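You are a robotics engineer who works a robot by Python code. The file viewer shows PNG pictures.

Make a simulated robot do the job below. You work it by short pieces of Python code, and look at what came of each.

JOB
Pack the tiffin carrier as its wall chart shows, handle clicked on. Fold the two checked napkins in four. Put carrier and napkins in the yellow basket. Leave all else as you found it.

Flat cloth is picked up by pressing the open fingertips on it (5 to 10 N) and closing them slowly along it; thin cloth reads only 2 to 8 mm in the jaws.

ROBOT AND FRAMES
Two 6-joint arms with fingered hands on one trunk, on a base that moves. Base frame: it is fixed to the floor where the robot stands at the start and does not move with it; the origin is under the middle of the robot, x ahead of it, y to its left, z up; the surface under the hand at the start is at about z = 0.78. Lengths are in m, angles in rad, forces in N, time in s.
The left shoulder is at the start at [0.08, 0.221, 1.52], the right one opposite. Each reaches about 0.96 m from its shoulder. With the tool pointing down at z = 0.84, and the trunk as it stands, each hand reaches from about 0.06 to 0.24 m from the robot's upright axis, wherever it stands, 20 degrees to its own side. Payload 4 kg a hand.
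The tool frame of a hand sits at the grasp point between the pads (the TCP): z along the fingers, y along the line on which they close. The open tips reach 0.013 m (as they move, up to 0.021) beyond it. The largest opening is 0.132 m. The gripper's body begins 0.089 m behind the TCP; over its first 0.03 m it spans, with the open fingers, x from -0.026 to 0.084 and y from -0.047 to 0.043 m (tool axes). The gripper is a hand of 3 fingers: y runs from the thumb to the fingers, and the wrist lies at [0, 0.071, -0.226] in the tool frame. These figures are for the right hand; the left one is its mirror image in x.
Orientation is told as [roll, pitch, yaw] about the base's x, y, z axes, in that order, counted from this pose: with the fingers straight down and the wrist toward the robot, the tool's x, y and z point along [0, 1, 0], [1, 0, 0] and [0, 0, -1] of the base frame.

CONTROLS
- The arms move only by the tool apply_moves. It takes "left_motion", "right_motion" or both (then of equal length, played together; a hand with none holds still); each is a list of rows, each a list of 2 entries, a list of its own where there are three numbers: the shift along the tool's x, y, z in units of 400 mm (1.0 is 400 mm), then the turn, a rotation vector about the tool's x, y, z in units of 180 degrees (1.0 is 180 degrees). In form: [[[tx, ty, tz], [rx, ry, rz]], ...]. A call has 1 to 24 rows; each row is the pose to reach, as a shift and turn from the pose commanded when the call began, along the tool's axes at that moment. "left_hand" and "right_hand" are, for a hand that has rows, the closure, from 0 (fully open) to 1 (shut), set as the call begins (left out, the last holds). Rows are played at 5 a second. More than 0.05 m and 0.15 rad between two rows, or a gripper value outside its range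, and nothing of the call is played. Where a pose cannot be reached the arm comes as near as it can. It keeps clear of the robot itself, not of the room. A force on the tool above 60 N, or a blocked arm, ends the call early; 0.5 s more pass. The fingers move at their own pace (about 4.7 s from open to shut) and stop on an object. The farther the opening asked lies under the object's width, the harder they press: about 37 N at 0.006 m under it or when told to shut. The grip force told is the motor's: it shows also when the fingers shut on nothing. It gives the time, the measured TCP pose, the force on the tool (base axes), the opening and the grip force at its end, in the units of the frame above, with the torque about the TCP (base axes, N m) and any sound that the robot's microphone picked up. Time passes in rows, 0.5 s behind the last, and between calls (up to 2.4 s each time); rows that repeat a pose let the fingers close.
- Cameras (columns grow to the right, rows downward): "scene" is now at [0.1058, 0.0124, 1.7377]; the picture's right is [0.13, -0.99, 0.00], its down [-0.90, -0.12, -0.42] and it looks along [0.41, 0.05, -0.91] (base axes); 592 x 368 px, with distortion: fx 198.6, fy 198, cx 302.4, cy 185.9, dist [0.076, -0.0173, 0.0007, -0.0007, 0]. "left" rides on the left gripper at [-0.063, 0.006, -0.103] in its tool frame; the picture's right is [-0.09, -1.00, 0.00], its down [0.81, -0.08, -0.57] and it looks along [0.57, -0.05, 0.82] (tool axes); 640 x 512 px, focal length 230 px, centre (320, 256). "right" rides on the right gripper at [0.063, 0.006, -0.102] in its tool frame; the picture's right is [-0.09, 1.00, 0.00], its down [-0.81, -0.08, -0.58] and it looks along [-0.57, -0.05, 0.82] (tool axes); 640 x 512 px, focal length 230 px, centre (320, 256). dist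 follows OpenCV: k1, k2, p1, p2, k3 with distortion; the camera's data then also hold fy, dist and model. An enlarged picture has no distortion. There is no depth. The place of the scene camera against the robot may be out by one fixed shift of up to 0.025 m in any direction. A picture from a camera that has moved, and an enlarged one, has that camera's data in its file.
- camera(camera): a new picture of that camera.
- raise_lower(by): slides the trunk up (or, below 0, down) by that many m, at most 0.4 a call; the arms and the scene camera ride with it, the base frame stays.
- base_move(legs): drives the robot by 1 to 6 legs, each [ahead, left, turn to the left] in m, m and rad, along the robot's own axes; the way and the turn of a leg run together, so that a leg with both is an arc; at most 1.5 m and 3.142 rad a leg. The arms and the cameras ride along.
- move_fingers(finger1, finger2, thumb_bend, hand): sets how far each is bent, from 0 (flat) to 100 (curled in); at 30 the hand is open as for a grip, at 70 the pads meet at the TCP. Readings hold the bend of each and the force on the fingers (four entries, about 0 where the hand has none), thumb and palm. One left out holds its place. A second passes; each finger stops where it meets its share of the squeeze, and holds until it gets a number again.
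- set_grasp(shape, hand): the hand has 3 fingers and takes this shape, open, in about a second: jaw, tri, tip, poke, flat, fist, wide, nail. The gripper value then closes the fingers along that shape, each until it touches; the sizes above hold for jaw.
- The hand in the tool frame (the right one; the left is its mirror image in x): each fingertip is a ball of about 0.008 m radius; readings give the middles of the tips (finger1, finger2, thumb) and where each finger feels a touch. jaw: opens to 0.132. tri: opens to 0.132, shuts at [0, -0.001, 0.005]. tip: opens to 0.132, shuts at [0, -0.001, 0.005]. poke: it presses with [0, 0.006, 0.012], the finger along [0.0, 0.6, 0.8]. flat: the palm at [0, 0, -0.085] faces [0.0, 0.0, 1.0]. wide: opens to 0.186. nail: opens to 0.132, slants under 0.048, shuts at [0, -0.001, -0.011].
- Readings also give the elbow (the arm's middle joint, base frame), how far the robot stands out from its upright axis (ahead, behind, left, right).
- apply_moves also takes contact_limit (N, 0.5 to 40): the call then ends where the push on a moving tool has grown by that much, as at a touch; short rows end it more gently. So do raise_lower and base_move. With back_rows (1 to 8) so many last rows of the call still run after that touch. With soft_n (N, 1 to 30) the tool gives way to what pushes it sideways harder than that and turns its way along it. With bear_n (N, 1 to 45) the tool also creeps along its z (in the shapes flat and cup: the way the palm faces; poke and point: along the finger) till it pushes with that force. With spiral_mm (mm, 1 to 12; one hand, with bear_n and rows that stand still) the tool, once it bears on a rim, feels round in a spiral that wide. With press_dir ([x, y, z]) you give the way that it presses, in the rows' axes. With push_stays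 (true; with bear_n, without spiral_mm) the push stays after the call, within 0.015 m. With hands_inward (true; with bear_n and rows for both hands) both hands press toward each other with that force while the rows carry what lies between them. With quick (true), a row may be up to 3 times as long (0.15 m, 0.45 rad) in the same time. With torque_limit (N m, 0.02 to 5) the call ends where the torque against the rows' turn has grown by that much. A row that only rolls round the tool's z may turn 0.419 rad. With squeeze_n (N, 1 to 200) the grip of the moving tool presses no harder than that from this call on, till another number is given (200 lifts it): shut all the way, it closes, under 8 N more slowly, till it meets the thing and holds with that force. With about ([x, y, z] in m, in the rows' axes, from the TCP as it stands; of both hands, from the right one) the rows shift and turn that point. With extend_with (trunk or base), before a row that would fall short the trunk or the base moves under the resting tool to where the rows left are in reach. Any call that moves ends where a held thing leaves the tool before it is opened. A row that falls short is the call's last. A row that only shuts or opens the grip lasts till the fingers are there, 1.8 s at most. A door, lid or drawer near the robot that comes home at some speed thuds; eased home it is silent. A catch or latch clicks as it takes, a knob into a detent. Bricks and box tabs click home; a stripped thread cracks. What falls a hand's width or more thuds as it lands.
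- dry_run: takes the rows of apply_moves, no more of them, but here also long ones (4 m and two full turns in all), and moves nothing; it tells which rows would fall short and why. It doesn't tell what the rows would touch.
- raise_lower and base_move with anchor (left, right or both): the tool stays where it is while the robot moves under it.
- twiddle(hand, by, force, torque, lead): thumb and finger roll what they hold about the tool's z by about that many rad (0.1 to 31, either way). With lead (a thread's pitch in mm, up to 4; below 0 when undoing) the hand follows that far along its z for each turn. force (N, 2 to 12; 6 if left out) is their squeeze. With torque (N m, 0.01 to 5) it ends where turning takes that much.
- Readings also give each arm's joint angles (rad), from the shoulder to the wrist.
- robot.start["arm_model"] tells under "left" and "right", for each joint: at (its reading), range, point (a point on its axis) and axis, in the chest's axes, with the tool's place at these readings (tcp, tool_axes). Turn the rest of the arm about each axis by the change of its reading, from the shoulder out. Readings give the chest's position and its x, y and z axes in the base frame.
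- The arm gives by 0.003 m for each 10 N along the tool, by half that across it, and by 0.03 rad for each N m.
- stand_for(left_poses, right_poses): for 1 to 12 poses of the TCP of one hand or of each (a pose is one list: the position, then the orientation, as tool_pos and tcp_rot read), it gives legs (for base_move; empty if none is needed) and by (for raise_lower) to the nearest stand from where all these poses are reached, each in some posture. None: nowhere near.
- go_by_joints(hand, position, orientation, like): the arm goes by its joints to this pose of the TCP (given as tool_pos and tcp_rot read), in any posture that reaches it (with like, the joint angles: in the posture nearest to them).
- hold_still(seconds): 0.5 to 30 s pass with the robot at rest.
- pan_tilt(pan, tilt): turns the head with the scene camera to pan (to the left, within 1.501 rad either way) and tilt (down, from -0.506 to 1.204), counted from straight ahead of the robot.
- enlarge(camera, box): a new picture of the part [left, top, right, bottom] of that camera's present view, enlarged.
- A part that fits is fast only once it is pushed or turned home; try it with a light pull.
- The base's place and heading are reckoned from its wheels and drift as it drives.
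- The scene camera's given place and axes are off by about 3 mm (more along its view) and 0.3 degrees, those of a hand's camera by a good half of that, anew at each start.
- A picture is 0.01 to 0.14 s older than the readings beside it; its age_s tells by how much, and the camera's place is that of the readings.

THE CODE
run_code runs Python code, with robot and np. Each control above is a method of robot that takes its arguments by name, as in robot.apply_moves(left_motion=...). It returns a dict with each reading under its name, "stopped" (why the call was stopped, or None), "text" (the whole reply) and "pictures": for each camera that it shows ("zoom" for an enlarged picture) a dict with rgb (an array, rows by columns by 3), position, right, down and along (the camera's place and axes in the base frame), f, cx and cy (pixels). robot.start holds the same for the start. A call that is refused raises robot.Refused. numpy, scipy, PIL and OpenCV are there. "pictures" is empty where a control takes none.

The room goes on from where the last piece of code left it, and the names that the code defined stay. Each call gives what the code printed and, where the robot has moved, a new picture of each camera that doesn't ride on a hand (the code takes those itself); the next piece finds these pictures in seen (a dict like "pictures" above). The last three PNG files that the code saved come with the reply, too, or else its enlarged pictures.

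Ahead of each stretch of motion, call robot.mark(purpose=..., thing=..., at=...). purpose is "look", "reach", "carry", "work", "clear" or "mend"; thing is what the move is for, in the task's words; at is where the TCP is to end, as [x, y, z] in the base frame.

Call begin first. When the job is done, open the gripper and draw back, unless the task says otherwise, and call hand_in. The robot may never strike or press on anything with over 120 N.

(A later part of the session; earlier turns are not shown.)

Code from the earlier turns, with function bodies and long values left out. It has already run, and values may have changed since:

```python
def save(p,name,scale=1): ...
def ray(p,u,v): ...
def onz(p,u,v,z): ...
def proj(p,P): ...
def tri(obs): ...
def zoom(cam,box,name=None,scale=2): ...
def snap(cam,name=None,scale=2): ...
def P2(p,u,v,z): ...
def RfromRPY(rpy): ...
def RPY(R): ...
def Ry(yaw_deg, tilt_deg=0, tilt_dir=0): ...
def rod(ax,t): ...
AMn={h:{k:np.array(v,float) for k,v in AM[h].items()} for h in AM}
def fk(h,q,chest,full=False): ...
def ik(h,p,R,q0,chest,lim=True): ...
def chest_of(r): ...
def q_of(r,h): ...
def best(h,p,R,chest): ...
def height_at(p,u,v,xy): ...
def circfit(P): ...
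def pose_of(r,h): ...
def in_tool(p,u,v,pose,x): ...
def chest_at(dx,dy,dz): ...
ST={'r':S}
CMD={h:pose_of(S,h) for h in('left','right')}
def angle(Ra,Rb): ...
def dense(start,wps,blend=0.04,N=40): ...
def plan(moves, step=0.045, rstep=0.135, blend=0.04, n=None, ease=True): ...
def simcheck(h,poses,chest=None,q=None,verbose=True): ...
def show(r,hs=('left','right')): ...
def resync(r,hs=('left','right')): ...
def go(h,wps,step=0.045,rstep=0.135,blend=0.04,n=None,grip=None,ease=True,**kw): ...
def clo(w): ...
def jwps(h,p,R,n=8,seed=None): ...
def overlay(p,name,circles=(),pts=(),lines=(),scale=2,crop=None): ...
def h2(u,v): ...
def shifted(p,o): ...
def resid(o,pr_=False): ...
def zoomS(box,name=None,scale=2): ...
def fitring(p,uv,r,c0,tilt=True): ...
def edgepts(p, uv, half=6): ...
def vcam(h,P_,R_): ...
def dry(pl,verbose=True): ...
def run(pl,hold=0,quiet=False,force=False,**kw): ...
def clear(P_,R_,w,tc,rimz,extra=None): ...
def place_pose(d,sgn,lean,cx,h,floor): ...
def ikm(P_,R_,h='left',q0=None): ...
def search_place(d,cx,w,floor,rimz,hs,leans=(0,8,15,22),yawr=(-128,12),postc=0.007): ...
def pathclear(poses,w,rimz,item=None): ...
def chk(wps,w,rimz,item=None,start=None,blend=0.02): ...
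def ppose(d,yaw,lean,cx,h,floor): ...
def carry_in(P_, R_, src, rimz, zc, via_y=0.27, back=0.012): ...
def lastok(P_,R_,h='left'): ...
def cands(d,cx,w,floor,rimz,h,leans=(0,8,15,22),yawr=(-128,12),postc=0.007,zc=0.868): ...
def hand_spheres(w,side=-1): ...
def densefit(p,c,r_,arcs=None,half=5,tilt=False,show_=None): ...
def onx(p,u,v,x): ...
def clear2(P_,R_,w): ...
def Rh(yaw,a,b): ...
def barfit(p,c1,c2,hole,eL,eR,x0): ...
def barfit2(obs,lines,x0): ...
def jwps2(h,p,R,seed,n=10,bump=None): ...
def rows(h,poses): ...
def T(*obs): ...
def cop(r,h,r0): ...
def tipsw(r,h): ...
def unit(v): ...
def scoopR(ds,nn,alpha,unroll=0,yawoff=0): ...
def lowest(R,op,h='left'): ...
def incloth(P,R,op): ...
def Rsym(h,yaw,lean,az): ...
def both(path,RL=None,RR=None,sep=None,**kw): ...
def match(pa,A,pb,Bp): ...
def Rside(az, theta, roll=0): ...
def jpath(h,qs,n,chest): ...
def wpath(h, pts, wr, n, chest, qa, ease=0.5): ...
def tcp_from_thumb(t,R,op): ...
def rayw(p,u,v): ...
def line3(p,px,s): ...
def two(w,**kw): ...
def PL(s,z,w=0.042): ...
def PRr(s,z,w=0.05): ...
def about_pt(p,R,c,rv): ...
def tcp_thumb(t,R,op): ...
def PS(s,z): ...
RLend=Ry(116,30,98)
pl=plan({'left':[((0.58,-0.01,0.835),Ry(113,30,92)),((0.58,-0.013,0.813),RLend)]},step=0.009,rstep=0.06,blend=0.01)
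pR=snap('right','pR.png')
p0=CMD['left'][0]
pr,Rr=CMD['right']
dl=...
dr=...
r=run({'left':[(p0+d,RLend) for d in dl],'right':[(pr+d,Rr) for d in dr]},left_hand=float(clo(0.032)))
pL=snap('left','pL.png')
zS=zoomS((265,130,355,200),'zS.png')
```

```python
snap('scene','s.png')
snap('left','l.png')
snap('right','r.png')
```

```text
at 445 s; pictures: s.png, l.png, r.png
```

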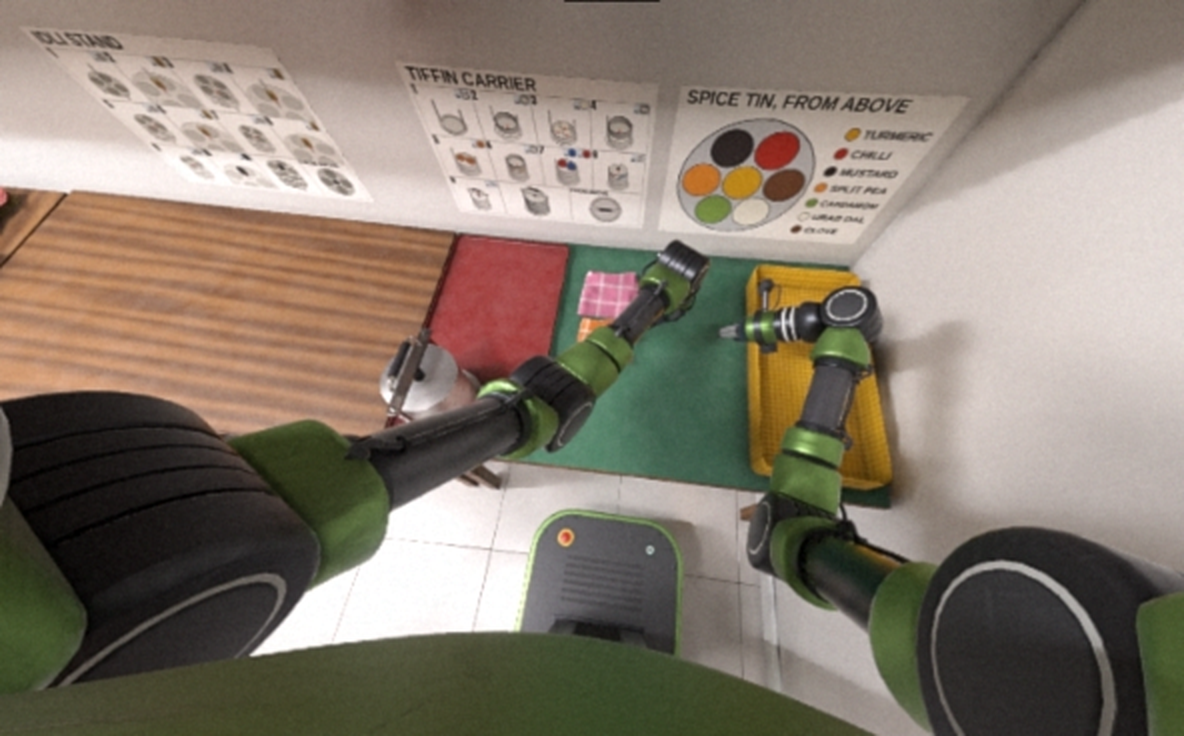

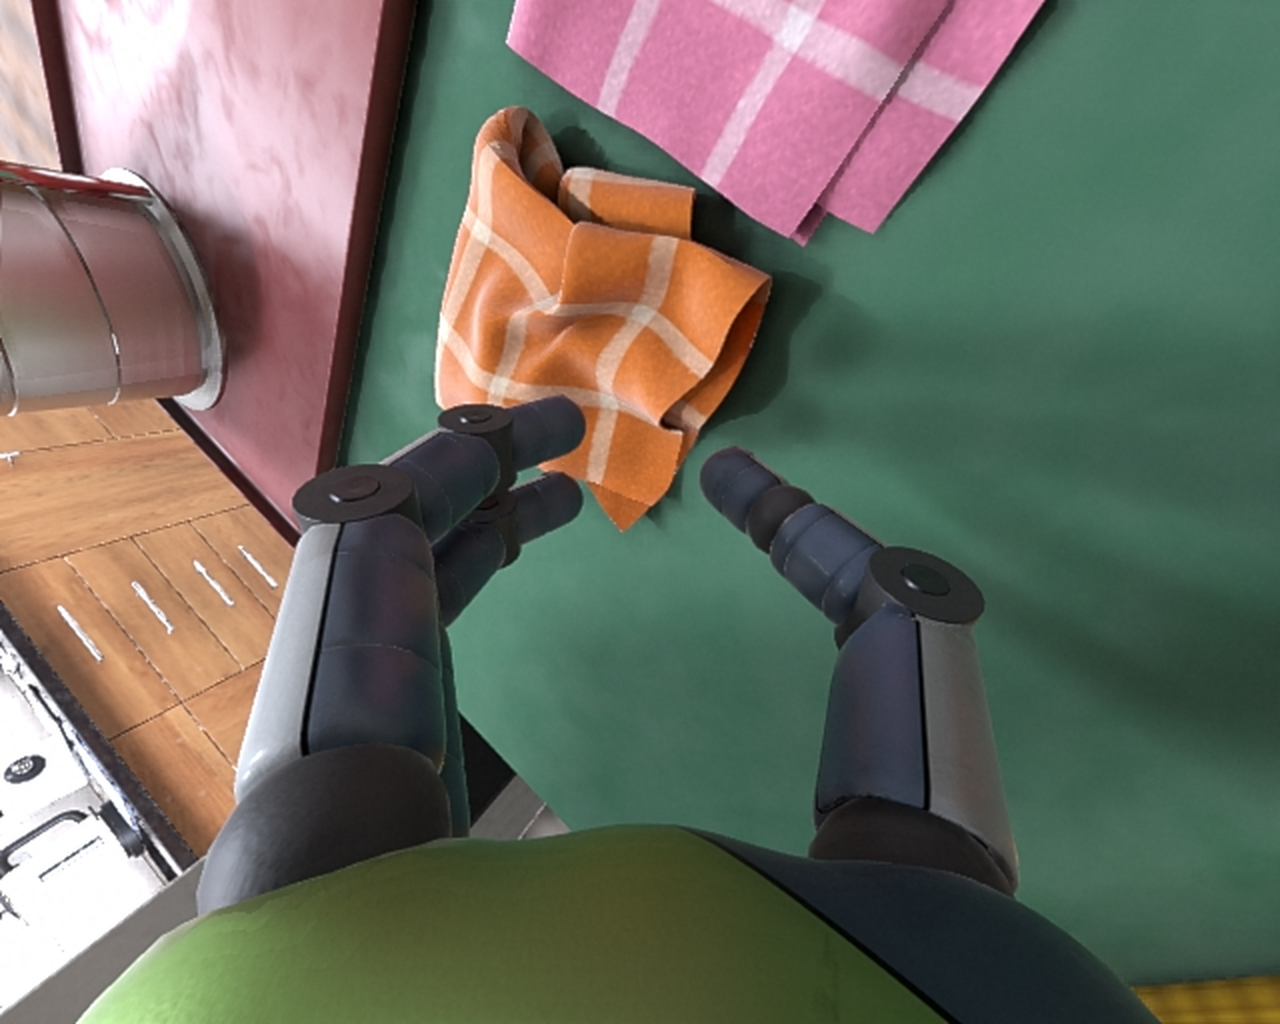

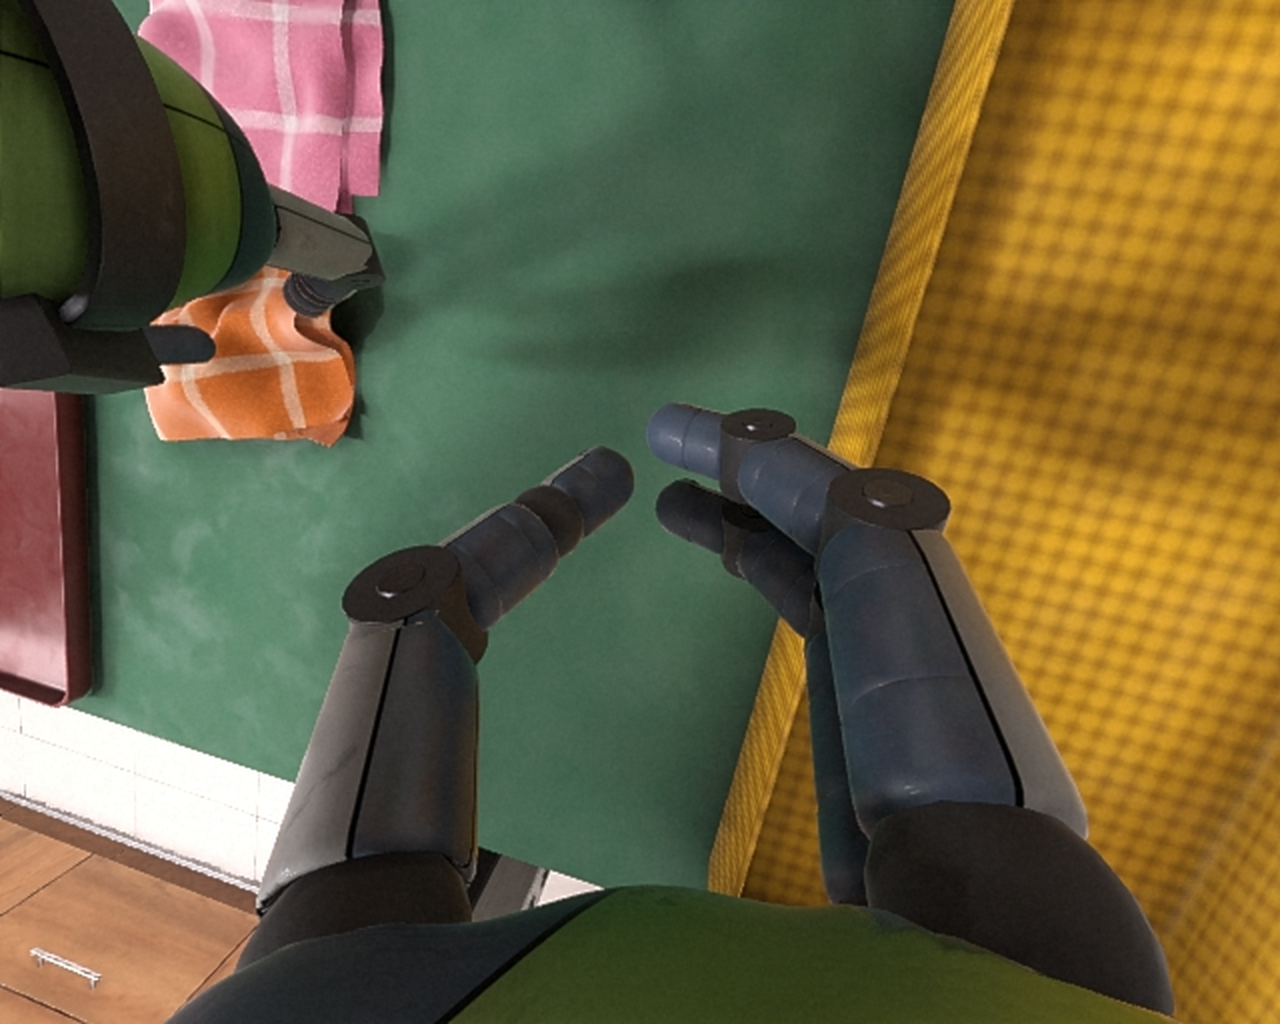

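```python
zb=zoomS((360,120,460,255),'zb.png')
zl=zoom('left',(200,30,420,280),'zl.png')
zr=zoom('right',(50,110,210,240),'zr.png')
print(zb['rgb'].shape,zl['rgb'].shape,zr['rgb'].shape)
r=ST['r'];print(r['text'])
```

```text
(373, 592, 3) (512, 640, 3) (512, 640, 3)
time_s: 444.9
left_tool_pos: [0.5876, -0.0537, 0.8567]
left_tcp_rot: [-0.185, -0.501, 2.073]
left_force: [0.1, 1.8, 0.4]
left_torque: [-0.28, 0.05, -0.05]
left_opening: 0.032
left_grasp_force: 0.0
left_shape: jaw
left_bend: [60.0, 60.0, 60.0]
left_finger forces: [0.0, 0.0, 0.1, 0.1, 0.0, 0.0]
left_fingertips: [[-0.0118, 0.0243, 0.005], [0.0116, 0.0242, 0.005], [0.0001, -0.0249, 0.0037]]
left_joint angles: [-0.532, 0.572, 0.0, 0.96, -0.019, -1.283, 2.505]
left_elbow: [0.277, 0.061, 1.138]
right_tool_pos: [0.559, -0.2479, 0.9169]
right_tcp_rot: [0.47, 0.122, -1.276]
right_force: [0.7, -0.9, -0.3]
right_torque: [0.08, 0.13, 0.12]
right_opening: 0.0049
right_grasp_force: 0.0
right_shape: jaw
right_bend: [69.0, 69.0, 68.0]
right_finger forces: [0.0, 0.0, 0.0, 0.0, 0.0, 0.0]
right_fingertips: [[0.011, 0.0103, 0.0043], [-0.0123, 0.0105, 0.0041], [0.0006, -0.0104, 0.0043]]
right_joint angles: [0.251, 0.124, 0.0, 1.689, 0.953, -1.789, 1.112]
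right_elbow: [0.155, -0.282, 1.065]
left joints allow a turn about the tool's z of: [0.873, -0.349]
right joints allow a turn about the tool's z of: [1.745, -0.349]
trunk travel left (down, up): [-0.683, 0.157]
robot x, y, heading: [-0.0048, -0.0389, 0.002]
stands out: [0.68, 0.29, 0.32, 0.39]
chest position: [-0.0021, -0.0422, 1.4322]
chest axes: [[1.0, 0.0008, -0.0026], [-0.0008, 1.0, 0.0009], [0.0026, -0.0009, 1.0]]
head pan, tilt: [0.131, 1.136]
at 445 s; pictures: zb.png, zl.png, zr.png
```

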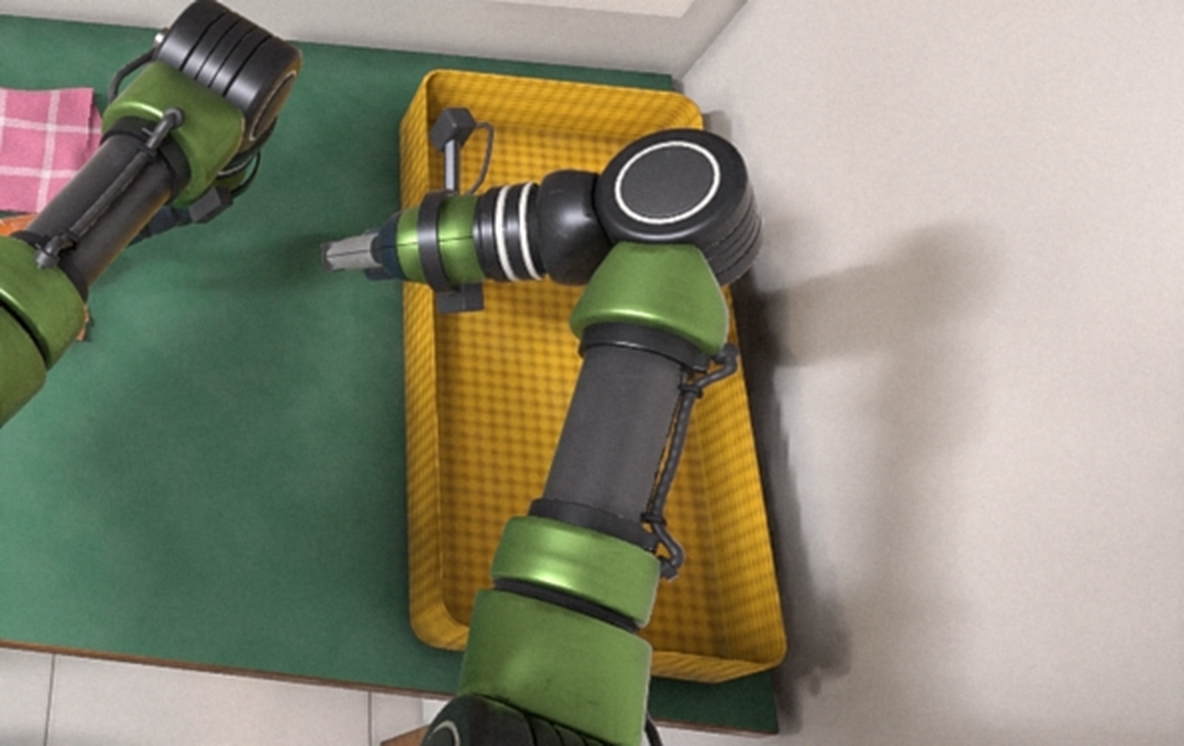

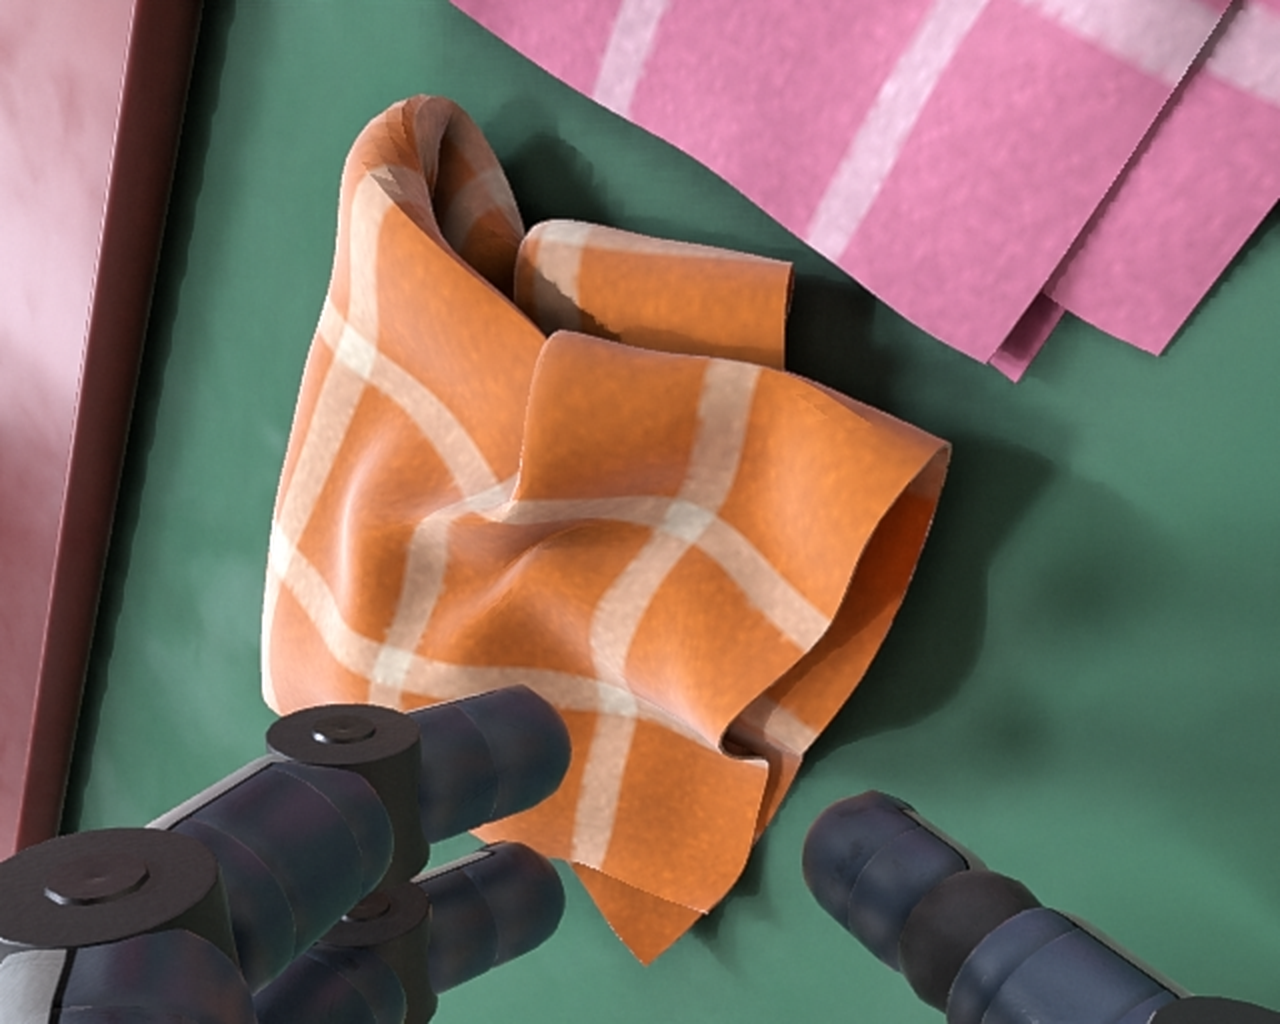

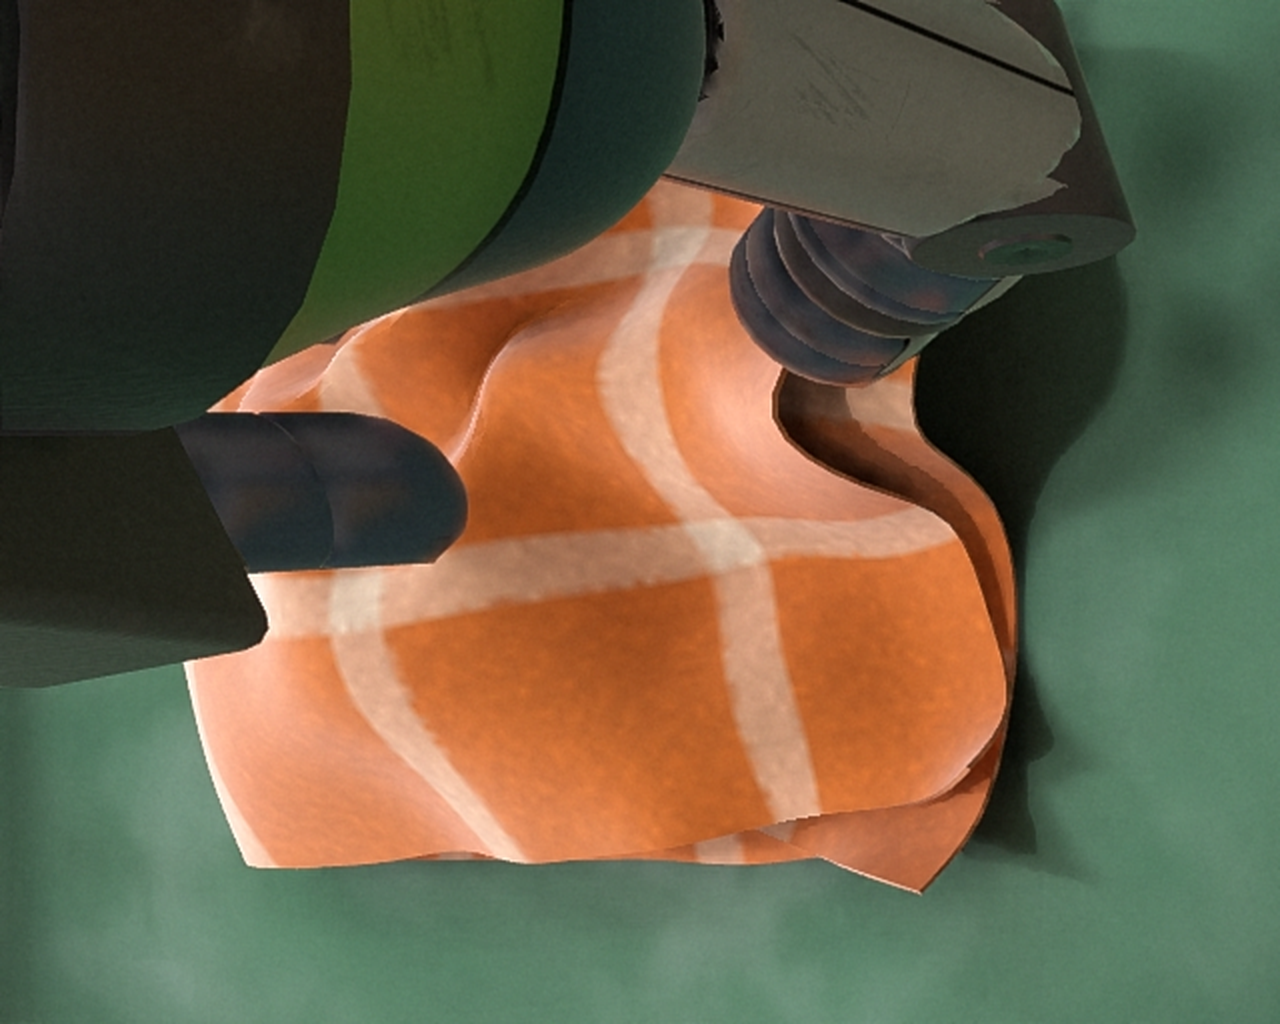

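```python
print('rim',[P2(zb,u,v,0.87).round(3) for u,v in [(432,70),(700,95),(785,660),(445,620),(430,250),(440,500),(745,380)]])
print('outer bottom',[P2(zb,u,v,0.78).round(3) for u,v in [(400,125),(403,300),(410,630),(440,648),(720,683)]])
print('floor',[P2(zb,u,v,0.785).round(3) for u,v in [(500,125),(640,135),(690,400),(720,640)]])
print(AMn['right']['range'],AMn['left']['range'])
c=chest_of(ST['r']);print(c)
print(fk('right',q_of(ST['r'],'right'),c,True)[2])
```

```text
rim [array([ 0.785, -0.321,  0.87 ]), array([ 0.787, -0.548,  0.87 ]), array([ 0.307, -0.545,  0.87 ]), array([ 0.304, -0.317,  0.87 ]), array([ 0.601, -0.314,  0.87 ]), array([ 0.391, -0.316,  0.87 ]), array([ 0.517, -0.548,  0.87 ])]
outer bottom [array([ 0.794, -0.322,  0.78 ]), array([ 0.605, -0.322,  0.78 ]), array([ 0.316, -0.322,  0.78 ]), array([ 0.305, -0.345,  0.78 ]), array([ 0.307, -0.553,  0.78 ])]
floor [array([ 0.802, -0.413,  0.785]), array([ 0.808, -0.542,  0.785]), array([ 0.538, -0.556,  0.785]), array([ 0.338, -0.554,  0.785])]
[[-1.8675  1.8675]
 [-1.1519  2.1642]
 [ 0.      0.    ]
 [ 0.0349  2.5656]
 [-2.8623  2.8623]
 [-2.0071  2.0071]
 [-3.002   3.002 ]] [[-1.8675  1.8675]
 [-1.1519  2.1642]
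 [ 0.      0.    ]
 [ 0.0349  2.5656]
 [-2.8623  2.8623]
 [-2.0071  2.0071]
 [-3.002   3.002 ]]
(array([-0.0021, -0.0422,  1.4322]), array([[ 1.    , -0.0008,  0.0026],
       [ 0.0008,  1.    , -0.0009],
       [-0.0026,  0.0009,  1.    ]]))
[[ 0.0734 -0.2659  1.5354]
 [ 0.0735 -0.2656  1.4318]
 [ 0.155  -0.2855  1.0643]
 [ 0.2668 -0.3139  1.0538]
 [ 0.4855 -0.37    1.1095]
 [ 0.4943 -0.3146  1.0676]]
at 445 s; pictures: none, as the robot has not moved
```

```python
pr=snap('right')
for z in (0.84,0.85,0.86,0.87):
    print(z,'rcam',[P2(pr,u,v,z).round(3)[:2] for u,v in [(1013,5),(880,440),(742,890)]],'scene',[P2(zb,u,v,z).round(3)[:2] for u,v in [(430,250),(440,500),(745,380),(432,70),(445,620)]])
print('outer bottom rcam',[P2(pr,u,v,0.78).round(3)[:2] for u,v in [(955,5),(832,430),(708,865)]])
print('floor right rcam',[P2(pr,u,v,0.785).round(3)[:2] for u,v in [(1278,715),(1170,925)]])
# reach tests
def chestat(x,y,z): return (np.array([x,y,z]),np.eye(3))
q0=q_of(ST['r'],'right')
tests={'pinkspine':((0.72,0.085,0.797),Ry(-90,25,-90)),'pinkspine0':((0.72,0.08,0.797),Ry(-90,10,-90)),'orspine':((0.565,0.075,0.797),Ry(-90,25,-90)),
 'layfar':((0.67,-0.44,0.80),Ry(0,45,0)),'hangfar':((0.77,-0.44,0.92),Ry(0,45,0)),'laymid':((0.53,-0.44,0.80),Ry(0,45,0)),
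 'layfar90':((0.72,-0.41,0.80),Ry(-90,15,-90)),'laymid90':((0.57,-0.41,0.80),Ry(-90,15,-90)),'hang90':((0.72,-0.52,0.92),Ry(-90,0,-90))}
for ch in [(0.11,-0.04,1.43),(0.11,-0.04,1.38),(0.13,0.0,1.40),(0.15,0.0,1.43)]:
    print(ch)
    for k,(p,R) in tests.items():
        q,e,m=ik('right',np.array(p),R,q0,chestat(*ch))
        print('  ',k,'err %.3f margin %.2f'%(e,m),q.round(2),'elbow',fk('right',q,chestat(*ch),True)[2][2].round(2))
```

```text
0.84 rcam [array([ 0.734, -0.326]), array([ 0.587, -0.326]), array([ 0.368, -0.327])] scene [array([ 0.621, -0.325]), array([ 0.402, -0.327]), array([ 0.533, -0.567]), array([ 0.811, -0.332]), array([ 0.312, -0.328])]
0.85 rcam [array([ 0.725, -0.323]), array([ 0.587, -0.323]), array([ 0.379, -0.323])] scene [array([ 0.614, -0.321]), array([ 0.398, -0.323]), array([ 0.528, -0.561]), array([ 0.802, -0.328]), array([ 0.309, -0.324])]
0.86 rcam [array([ 0.717, -0.32 ]), array([ 0.586, -0.32 ]), array([ 0.39, -0.32])] scene [array([ 0.608, -0.318]), array([ 0.395, -0.32 ]), array([ 0.523, -0.554]), array([ 0.793, -0.324]), array([ 0.307, -0.32 ])]
0.87 rcam [array([ 0.709, -0.317]), array([ 0.585, -0.317]), array([ 0.4  , -0.317])] scene [array([ 0.601, -0.314]), array([ 0.391, -0.316]), array([ 0.517, -0.548]), array([ 0.785, -0.321]), array([ 0.304, -0.317])]
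outer bottom rcam [array([ 0.78 , -0.322]), array([ 0.591, -0.321]), array([ 0.315, -0.322])]
floor right rcam [array([ 0.503, -0.556]), array([ 0.376, -0.558])]
(0.11, -0.04, 1.43)
   pinkspine err 0.050 margin 0.00 [-0.62  1.    0.03  0.25 -0.89  2.05] elbow [ 0.46 -0.07  1.26]
   pinkspine0 err 0.018 margin 0.46 [-0.53  0.76  0.49  0.5  -1.03  1.89] elbow [ 0.43 -0.12  1.19]
   orspine err 0.000 margin 0.70 [-0.77  0.44  1.02  0.2  -1.28  2.3 ] elbow [ 0.32 -0.13  1.11]
   layfar err 0.000 margin 0.55 [ 0.44  0.1   1.44  0.03 -1.45 -0.45] elbow [ 0.25 -0.29  1.06]
   hangfar err 0.000 margin 0.30 [ 0.36  0.35  1.44  0.03 -1.71 -0.35] elbow [ 0.34 -0.32  1.09]
   laymid err 0.000 margin 0.53 [ 0.65 -0.23  1.77  0.05 -1.48 -0.65] elbow [ 0.15 -0.23  1.06]
   layfar90 err 0.000 margin 0.46 [ 0.29  0.54  0.87  0.42 -1.55  1.25] elbow [ 0.4  -0.33  1.13]
   laymid90 err 0.000 margin 0.24 [ 0.39  0.09  1.52  0.41 -1.77  1.23] elbow [ 0.25 -0.29  1.06]
   hang90 err 0.000 margin 0.09 [ 0.55  0.75  0.82  0.62 -1.92  1.13] elbow [ 0.43 -0.41  1.18]
(0.11, -0.04, 1.38)
   pinkspine err 0.026 margin 0.00 [-0.62  1.06  0.03  0.25 -0.96  2.06] elbow [ 0.47 -0.06  1.23]
   pinkspine0 err 0.000 margin 0.52 [-0.53  0.79  0.55  0.5  -1.12  1.93] elbow [ 0.44 -0.11  1.14]
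   orspine err 0.000 margin 0.57 [-0.77  0.41  1.2   0.19 -1.44  2.34] elbow [ 0.32 -0.13  1.05]
   layfar err 0.000 margin 0.41 [ 0.44  0.08  1.59  0.03 -1.6  -0.44] elbow [ 0.25 -0.29  1.01]
   hangfar err 0.000 margin 0.16 [ 0.36  0.37  1.55  0.03 -1.85 -0.35] elbow [ 0.35 -0.32  1.05]
   laymid err 0.000 margin 0.39 [ 0.65 -0.24  1.92  0.05 -1.62 -0.64] elbow [ 0.15 -0.23  1.01]
   layfar90 err 0.000 margin 0.31 [ 0.29  0.5   1.08  0.42 -1.7   1.31] elbow [ 0.39 -0.32  1.07]
   laymid90 err 0.000 margin 0.10 [ 0.39  0.09  1.67  0.42 -1.9   1.29] elbow [ 0.25 -0.29  1.01]
   hang90 err 0.011 margin 0.00 [ 0.55  0.75  0.98  0.66 -2.01  1.23] elbow [ 0.43 -0.41  1.13]
(0.13, 0.0, 1.4)
   pinkspine err 0.000 margin 0.35 [-0.58  0.84  0.39  0.24 -1.1   2.06] elbow [ 0.46 -0.05  1.18]
   pinkspine0 err 0.000 margin 0.77 [-0.49  0.62  0.81  0.49 -1.21  1.93] elbow [ 0.43 -0.11  1.12]
   orspine err 0.000 margin 0.56 [-0.74  0.29  1.33  0.19 -1.44  2.31] elbow [ 0.31 -0.13  1.05]
   layfar err 0.000 margin 0.46 [ 0.55  0.09  1.53  0.04 -1.55 -0.55] elbow [ 0.27 -0.26  1.03]
   hangfar err 0.000 margin 0.21 [ 0.45  0.35  1.52  0.04 -1.8  -0.44] elbow [ 0.36 -0.29  1.06]
   laymid err 0.000 margin 0.43 [ 0.79 -0.2   1.84  0.06 -1.57 -0.79] elbow [ 0.18 -0.2   1.03]
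   layfar90 err 0.000 margin 0.32 [ 0.37  0.49  1.04  0.41 -1.69  1.22] elbow [ 0.4  -0.3   1.09]
   laymid90 err 0.000 margin 0.11 [ 0.5   0.08  1.61  0.4  -1.89  1.17] elbow [ 0.27 -0.26  1.03]
   hang90 err 0.004 margin 0.00 [ 0.62  0.77  0.88  0.61 -2.01  1.12] elbow [ 0.44 -0.39  1.16]
(0.15, 0.0, 1.43)
   pinkspine err 0.000 margin 0.27 [-0.6   0.83  0.31  0.26 -1.01  2.05] elbow [ 0.48 -0.05  1.21]
   pinkspine0 err 0.000 margin 0.75 [-0.5   0.58  0.79  0.5  -1.15  1.92] elbow [ 0.43 -0.11  1.14]
   orspine err 0.000 margin 0.64 [-0.77  0.25  1.29  0.19 -1.37  2.32] elbow [ 0.32 -0.13  1.08]
   layfar err 0.000 margin 0.54 [ 0.58  0.05  1.49  0.04 -1.47 -0.58] elbow [ 0.27 -0.25  1.06]
   hangfar err 0.000 margin 0.27 [ 0.46  0.29  1.53  0.04 -1.74 -0.46] elbow [ 0.36 -0.29  1.08]
   laymid err 0.000 margin 0.52 [ 0.84 -0.23  1.78  0.06 -1.49 -0.85] elbow [ 0.19 -0.19  1.06]
   layfar90 err 0.000 margin 0.37 [ 0.38  0.44  1.03  0.4  -1.64  1.18] elbow [ 0.41 -0.3   1.11]
   laymid90 err 0.000 margin 0.18 [ 0.52  0.04  1.58  0.39 -1.83  1.11] elbow [ 0.27 -0.25  1.06]
   hang90 err 0.000 margin 0.01 [ 0.64  0.71  0.9   0.6  -2.    1.08] elbow [ 0.44 -0.39  1.17]
at 445 s; pictures: none, as the robot has not moved
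```

```python
def clearC(h,poses,chest=None,q=None,C=np.array([0.372,0.359]),ztop=1.0):
    chest=chest or chest_of(ST['r']);q=q_of(ST['r'],h) if q is None else q
    best=9
    for p,R in poses:
        q,e,m=ik(h,p,R,q,chest);pts=fk(h,q,chest,True)[2]
        ch=[pts[1],pts[2],pts[3],pts[4],pts[5],p-R[:,2]*0.09]
        for a,b in zip(ch[:-1],ch[1:]):
            for t in np.linspace(0,1,8):
                x=a+(b-a)*t;dr=max(0,np.linalg.norm(x[:2]-C)-0.09);dz=max(0,x[2]-ztop)
                best=min(best,np.hypot(dr,dz))
    return round(best,3)
pl=plan({'left':[((0.60,0.0,0.93),Ry(112,20,98)),((0.66,0.30,0.92),Ry(100,18,-90))]},blend=0.06)
simcheck('left',pl['left']);print(clearC('left',pl['left']))
robot.mark(purpose='clear',thing='orange napkin',at=[0.66,0.30,0.92])
r=run(pl)
zs=zoomS((262,125,352,195),'zs.png')
pL=snap('left','l.png')
zr=zoom('right',(50,0,250,240),'zr.png')
```

```text
left rows 10 err 0.0002 margin 0.27 jump 0.27 q [ 0.42  0.81  0.61  0.97 -1.73  1.35] worst [0.66 0.28 0.92] [ 0.39  0.73  0.78  0.95 -1.74  1.44]
0.109
left pos [0.6591 0.2996 0.921 ] rot [  3.   17.6 100.7] F [0.8, 0.7, -0.6] T [-0.11, 0.11, -0.06] open 0.032 grip 0.1 ff [0.0, 0.0, 0.0, 0.0, 0.0, 0.0] err [-0.0009 -0.0004  0.001 ] 0.007
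t 448.3 stopped None ["left joints allow a turn about the tool's z of: [0.349, -1.396]"] chest z 1.4322
at 448 s; pictures: scene, zs.png, l.png, zr.png
```

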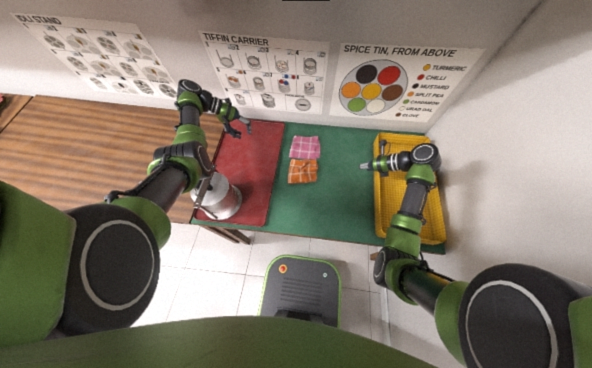

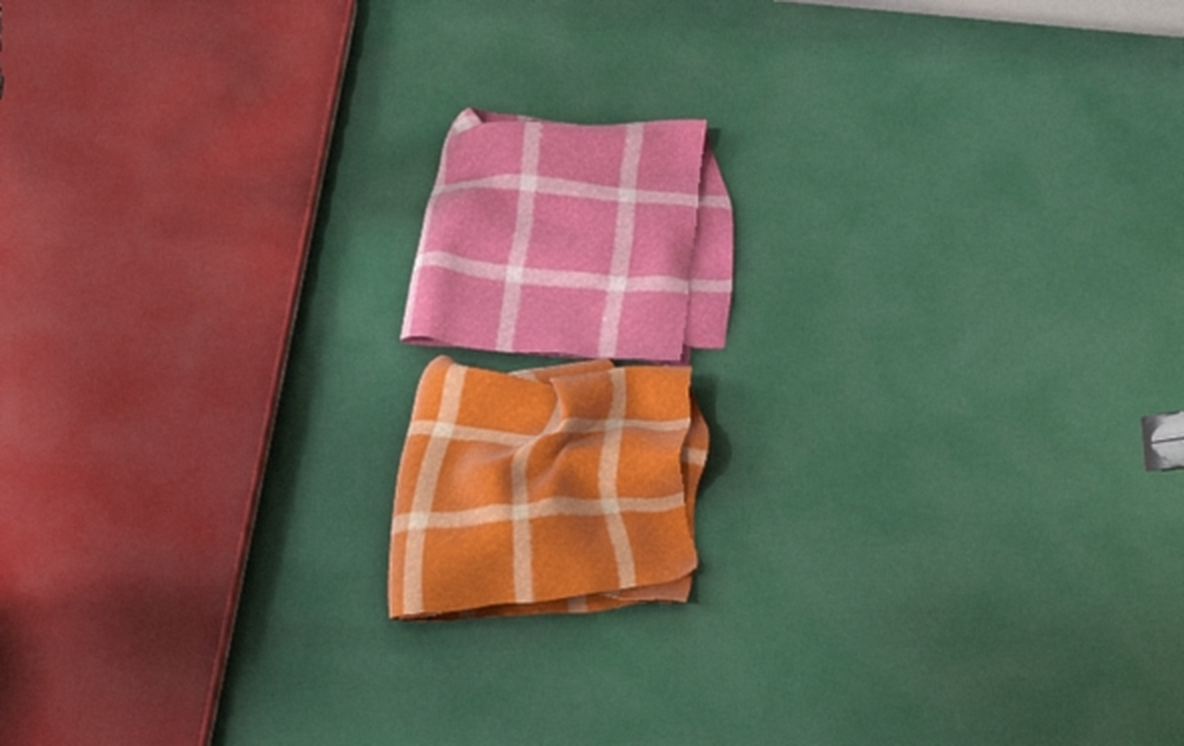

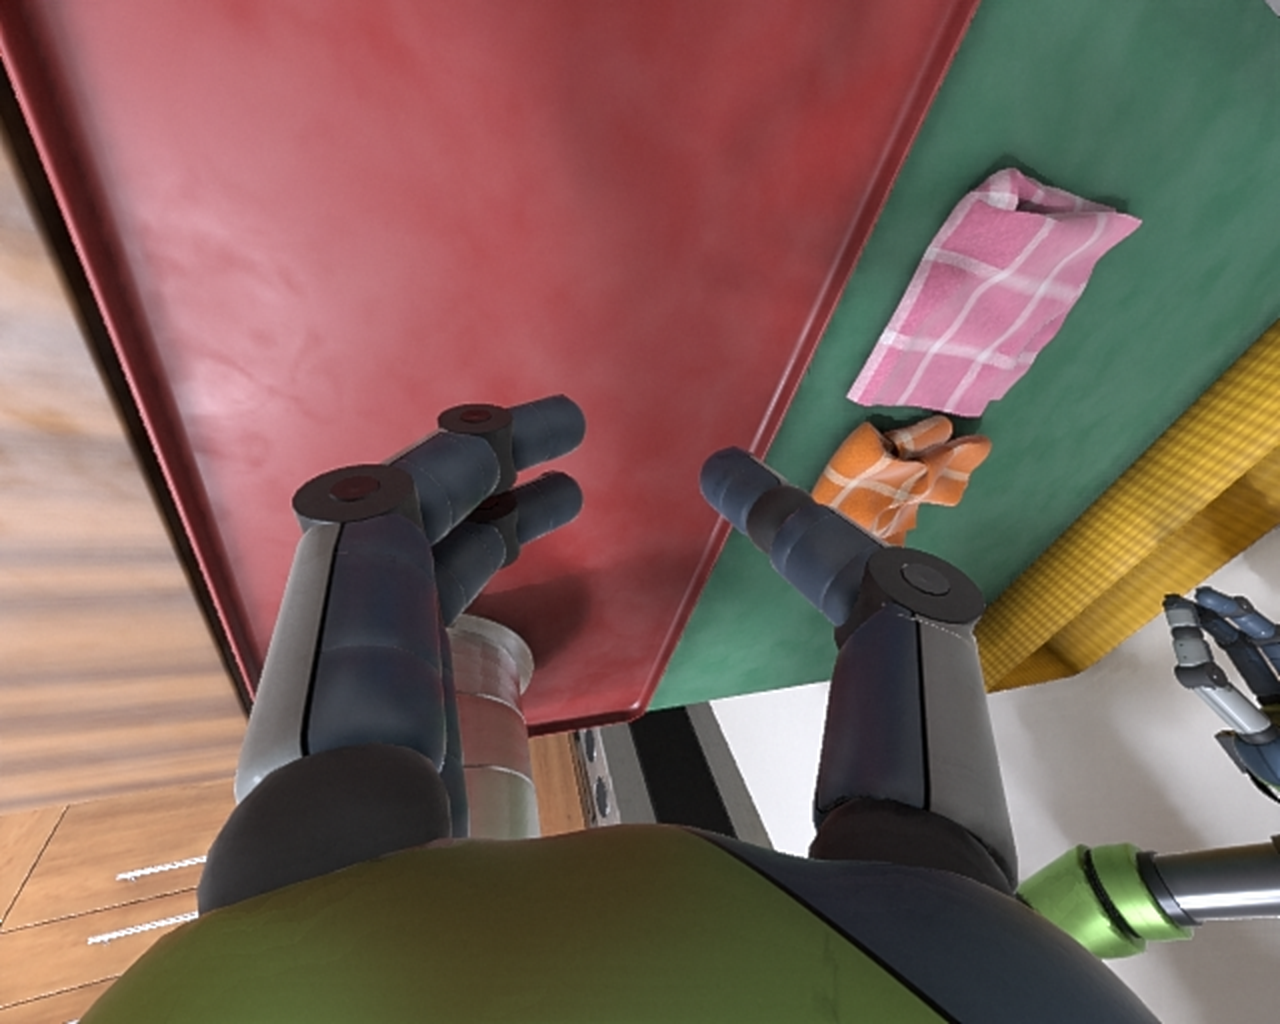

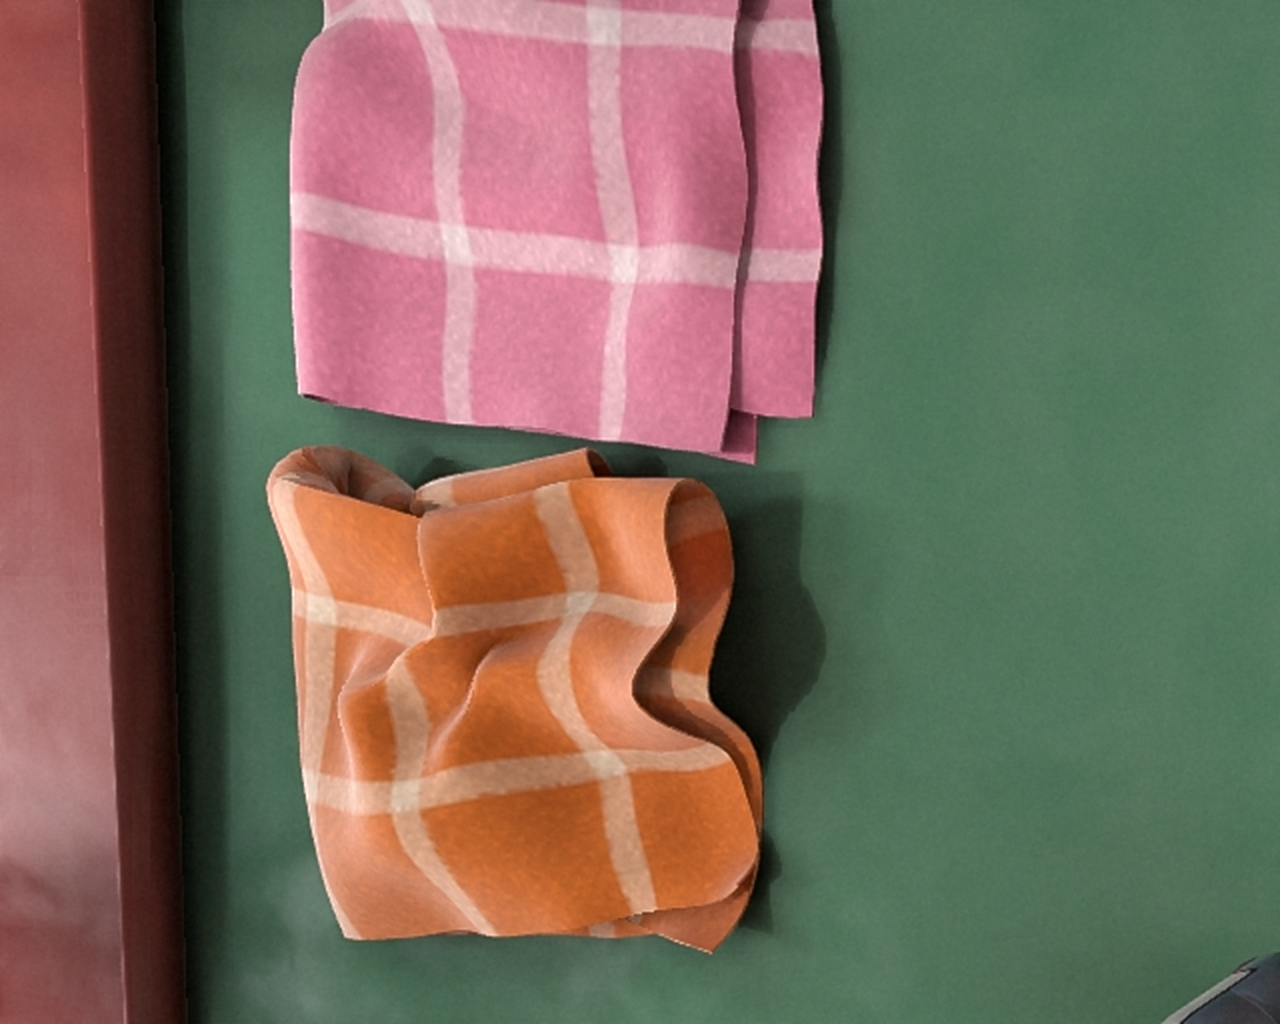

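```python
zl=zoom('left',(395,190,515,286),'zl.png')
zl2=zoom('left',(405,65,595,217),'zl2.png')
print('zr',zr['f'],zr['position'])
# orange: stripe crossings (scene, right)
for nm,a,b in [('o stripeA far',(445,428),(318,608)),('o stripeA near',(413,521),(318,788)),('o B near',(520,511),(403,795)),('o C far',(618,427),(580,603)),('o C near',(612,506),(606,765)),('o near spine end',(390,617),(347,938)),('o top crease corner',(690,367),(690,482)),('o bot crease corner',(611,360),(590,450)),
  ('p near spine end',(402,338),(300,394)),('p B near',(514,274),(456,244)),('p C near',(617,285),(623,264))]:
    print(nm,T((zs,*a),(zr,*b)))
```

```text
zr 491.3 [ 0.5741 -0.2629  1.0364]
o stripeA far (array([0.5911, 0.071 , 0.8038]), [0.0004, 0.0004])
o stripeA near (array([0.5436, 0.0782, 0.7989]), [0.0004, 0.0004])
o B near (array([0.5482, 0.0306, 0.813 ]), [0.0004, 0.0004])
o C far (array([ 0.605 , -0.0065,  0.8005]), [0.0013, 0.0013])
o C near (array([ 0.5666, -0.0087,  0.7934]), [0.0003, 0.0003])
o near spine end (array([0.4999, 0.0821, 0.7887]), [0.0005, 0.0005])
o top crease corner (array([ 0.6392, -0.0362,  0.8018]), [0.0001, 0.0001])
o bot crease corner (array([0.6442, 0.001 , 0.7936]), [0.0008, 0.0008])
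p near spine end (array([0.6474, 0.1009, 0.7871]), [0.0008, 0.0008])
p B near (array([0.6908, 0.0533, 0.7861]), [0.0006, 0.0006])
p C near (array([0.6921, 0.0035, 0.7851]), [0.0009, 0.0009])
at 448 s; pictures: zl.png, zl2.png
```

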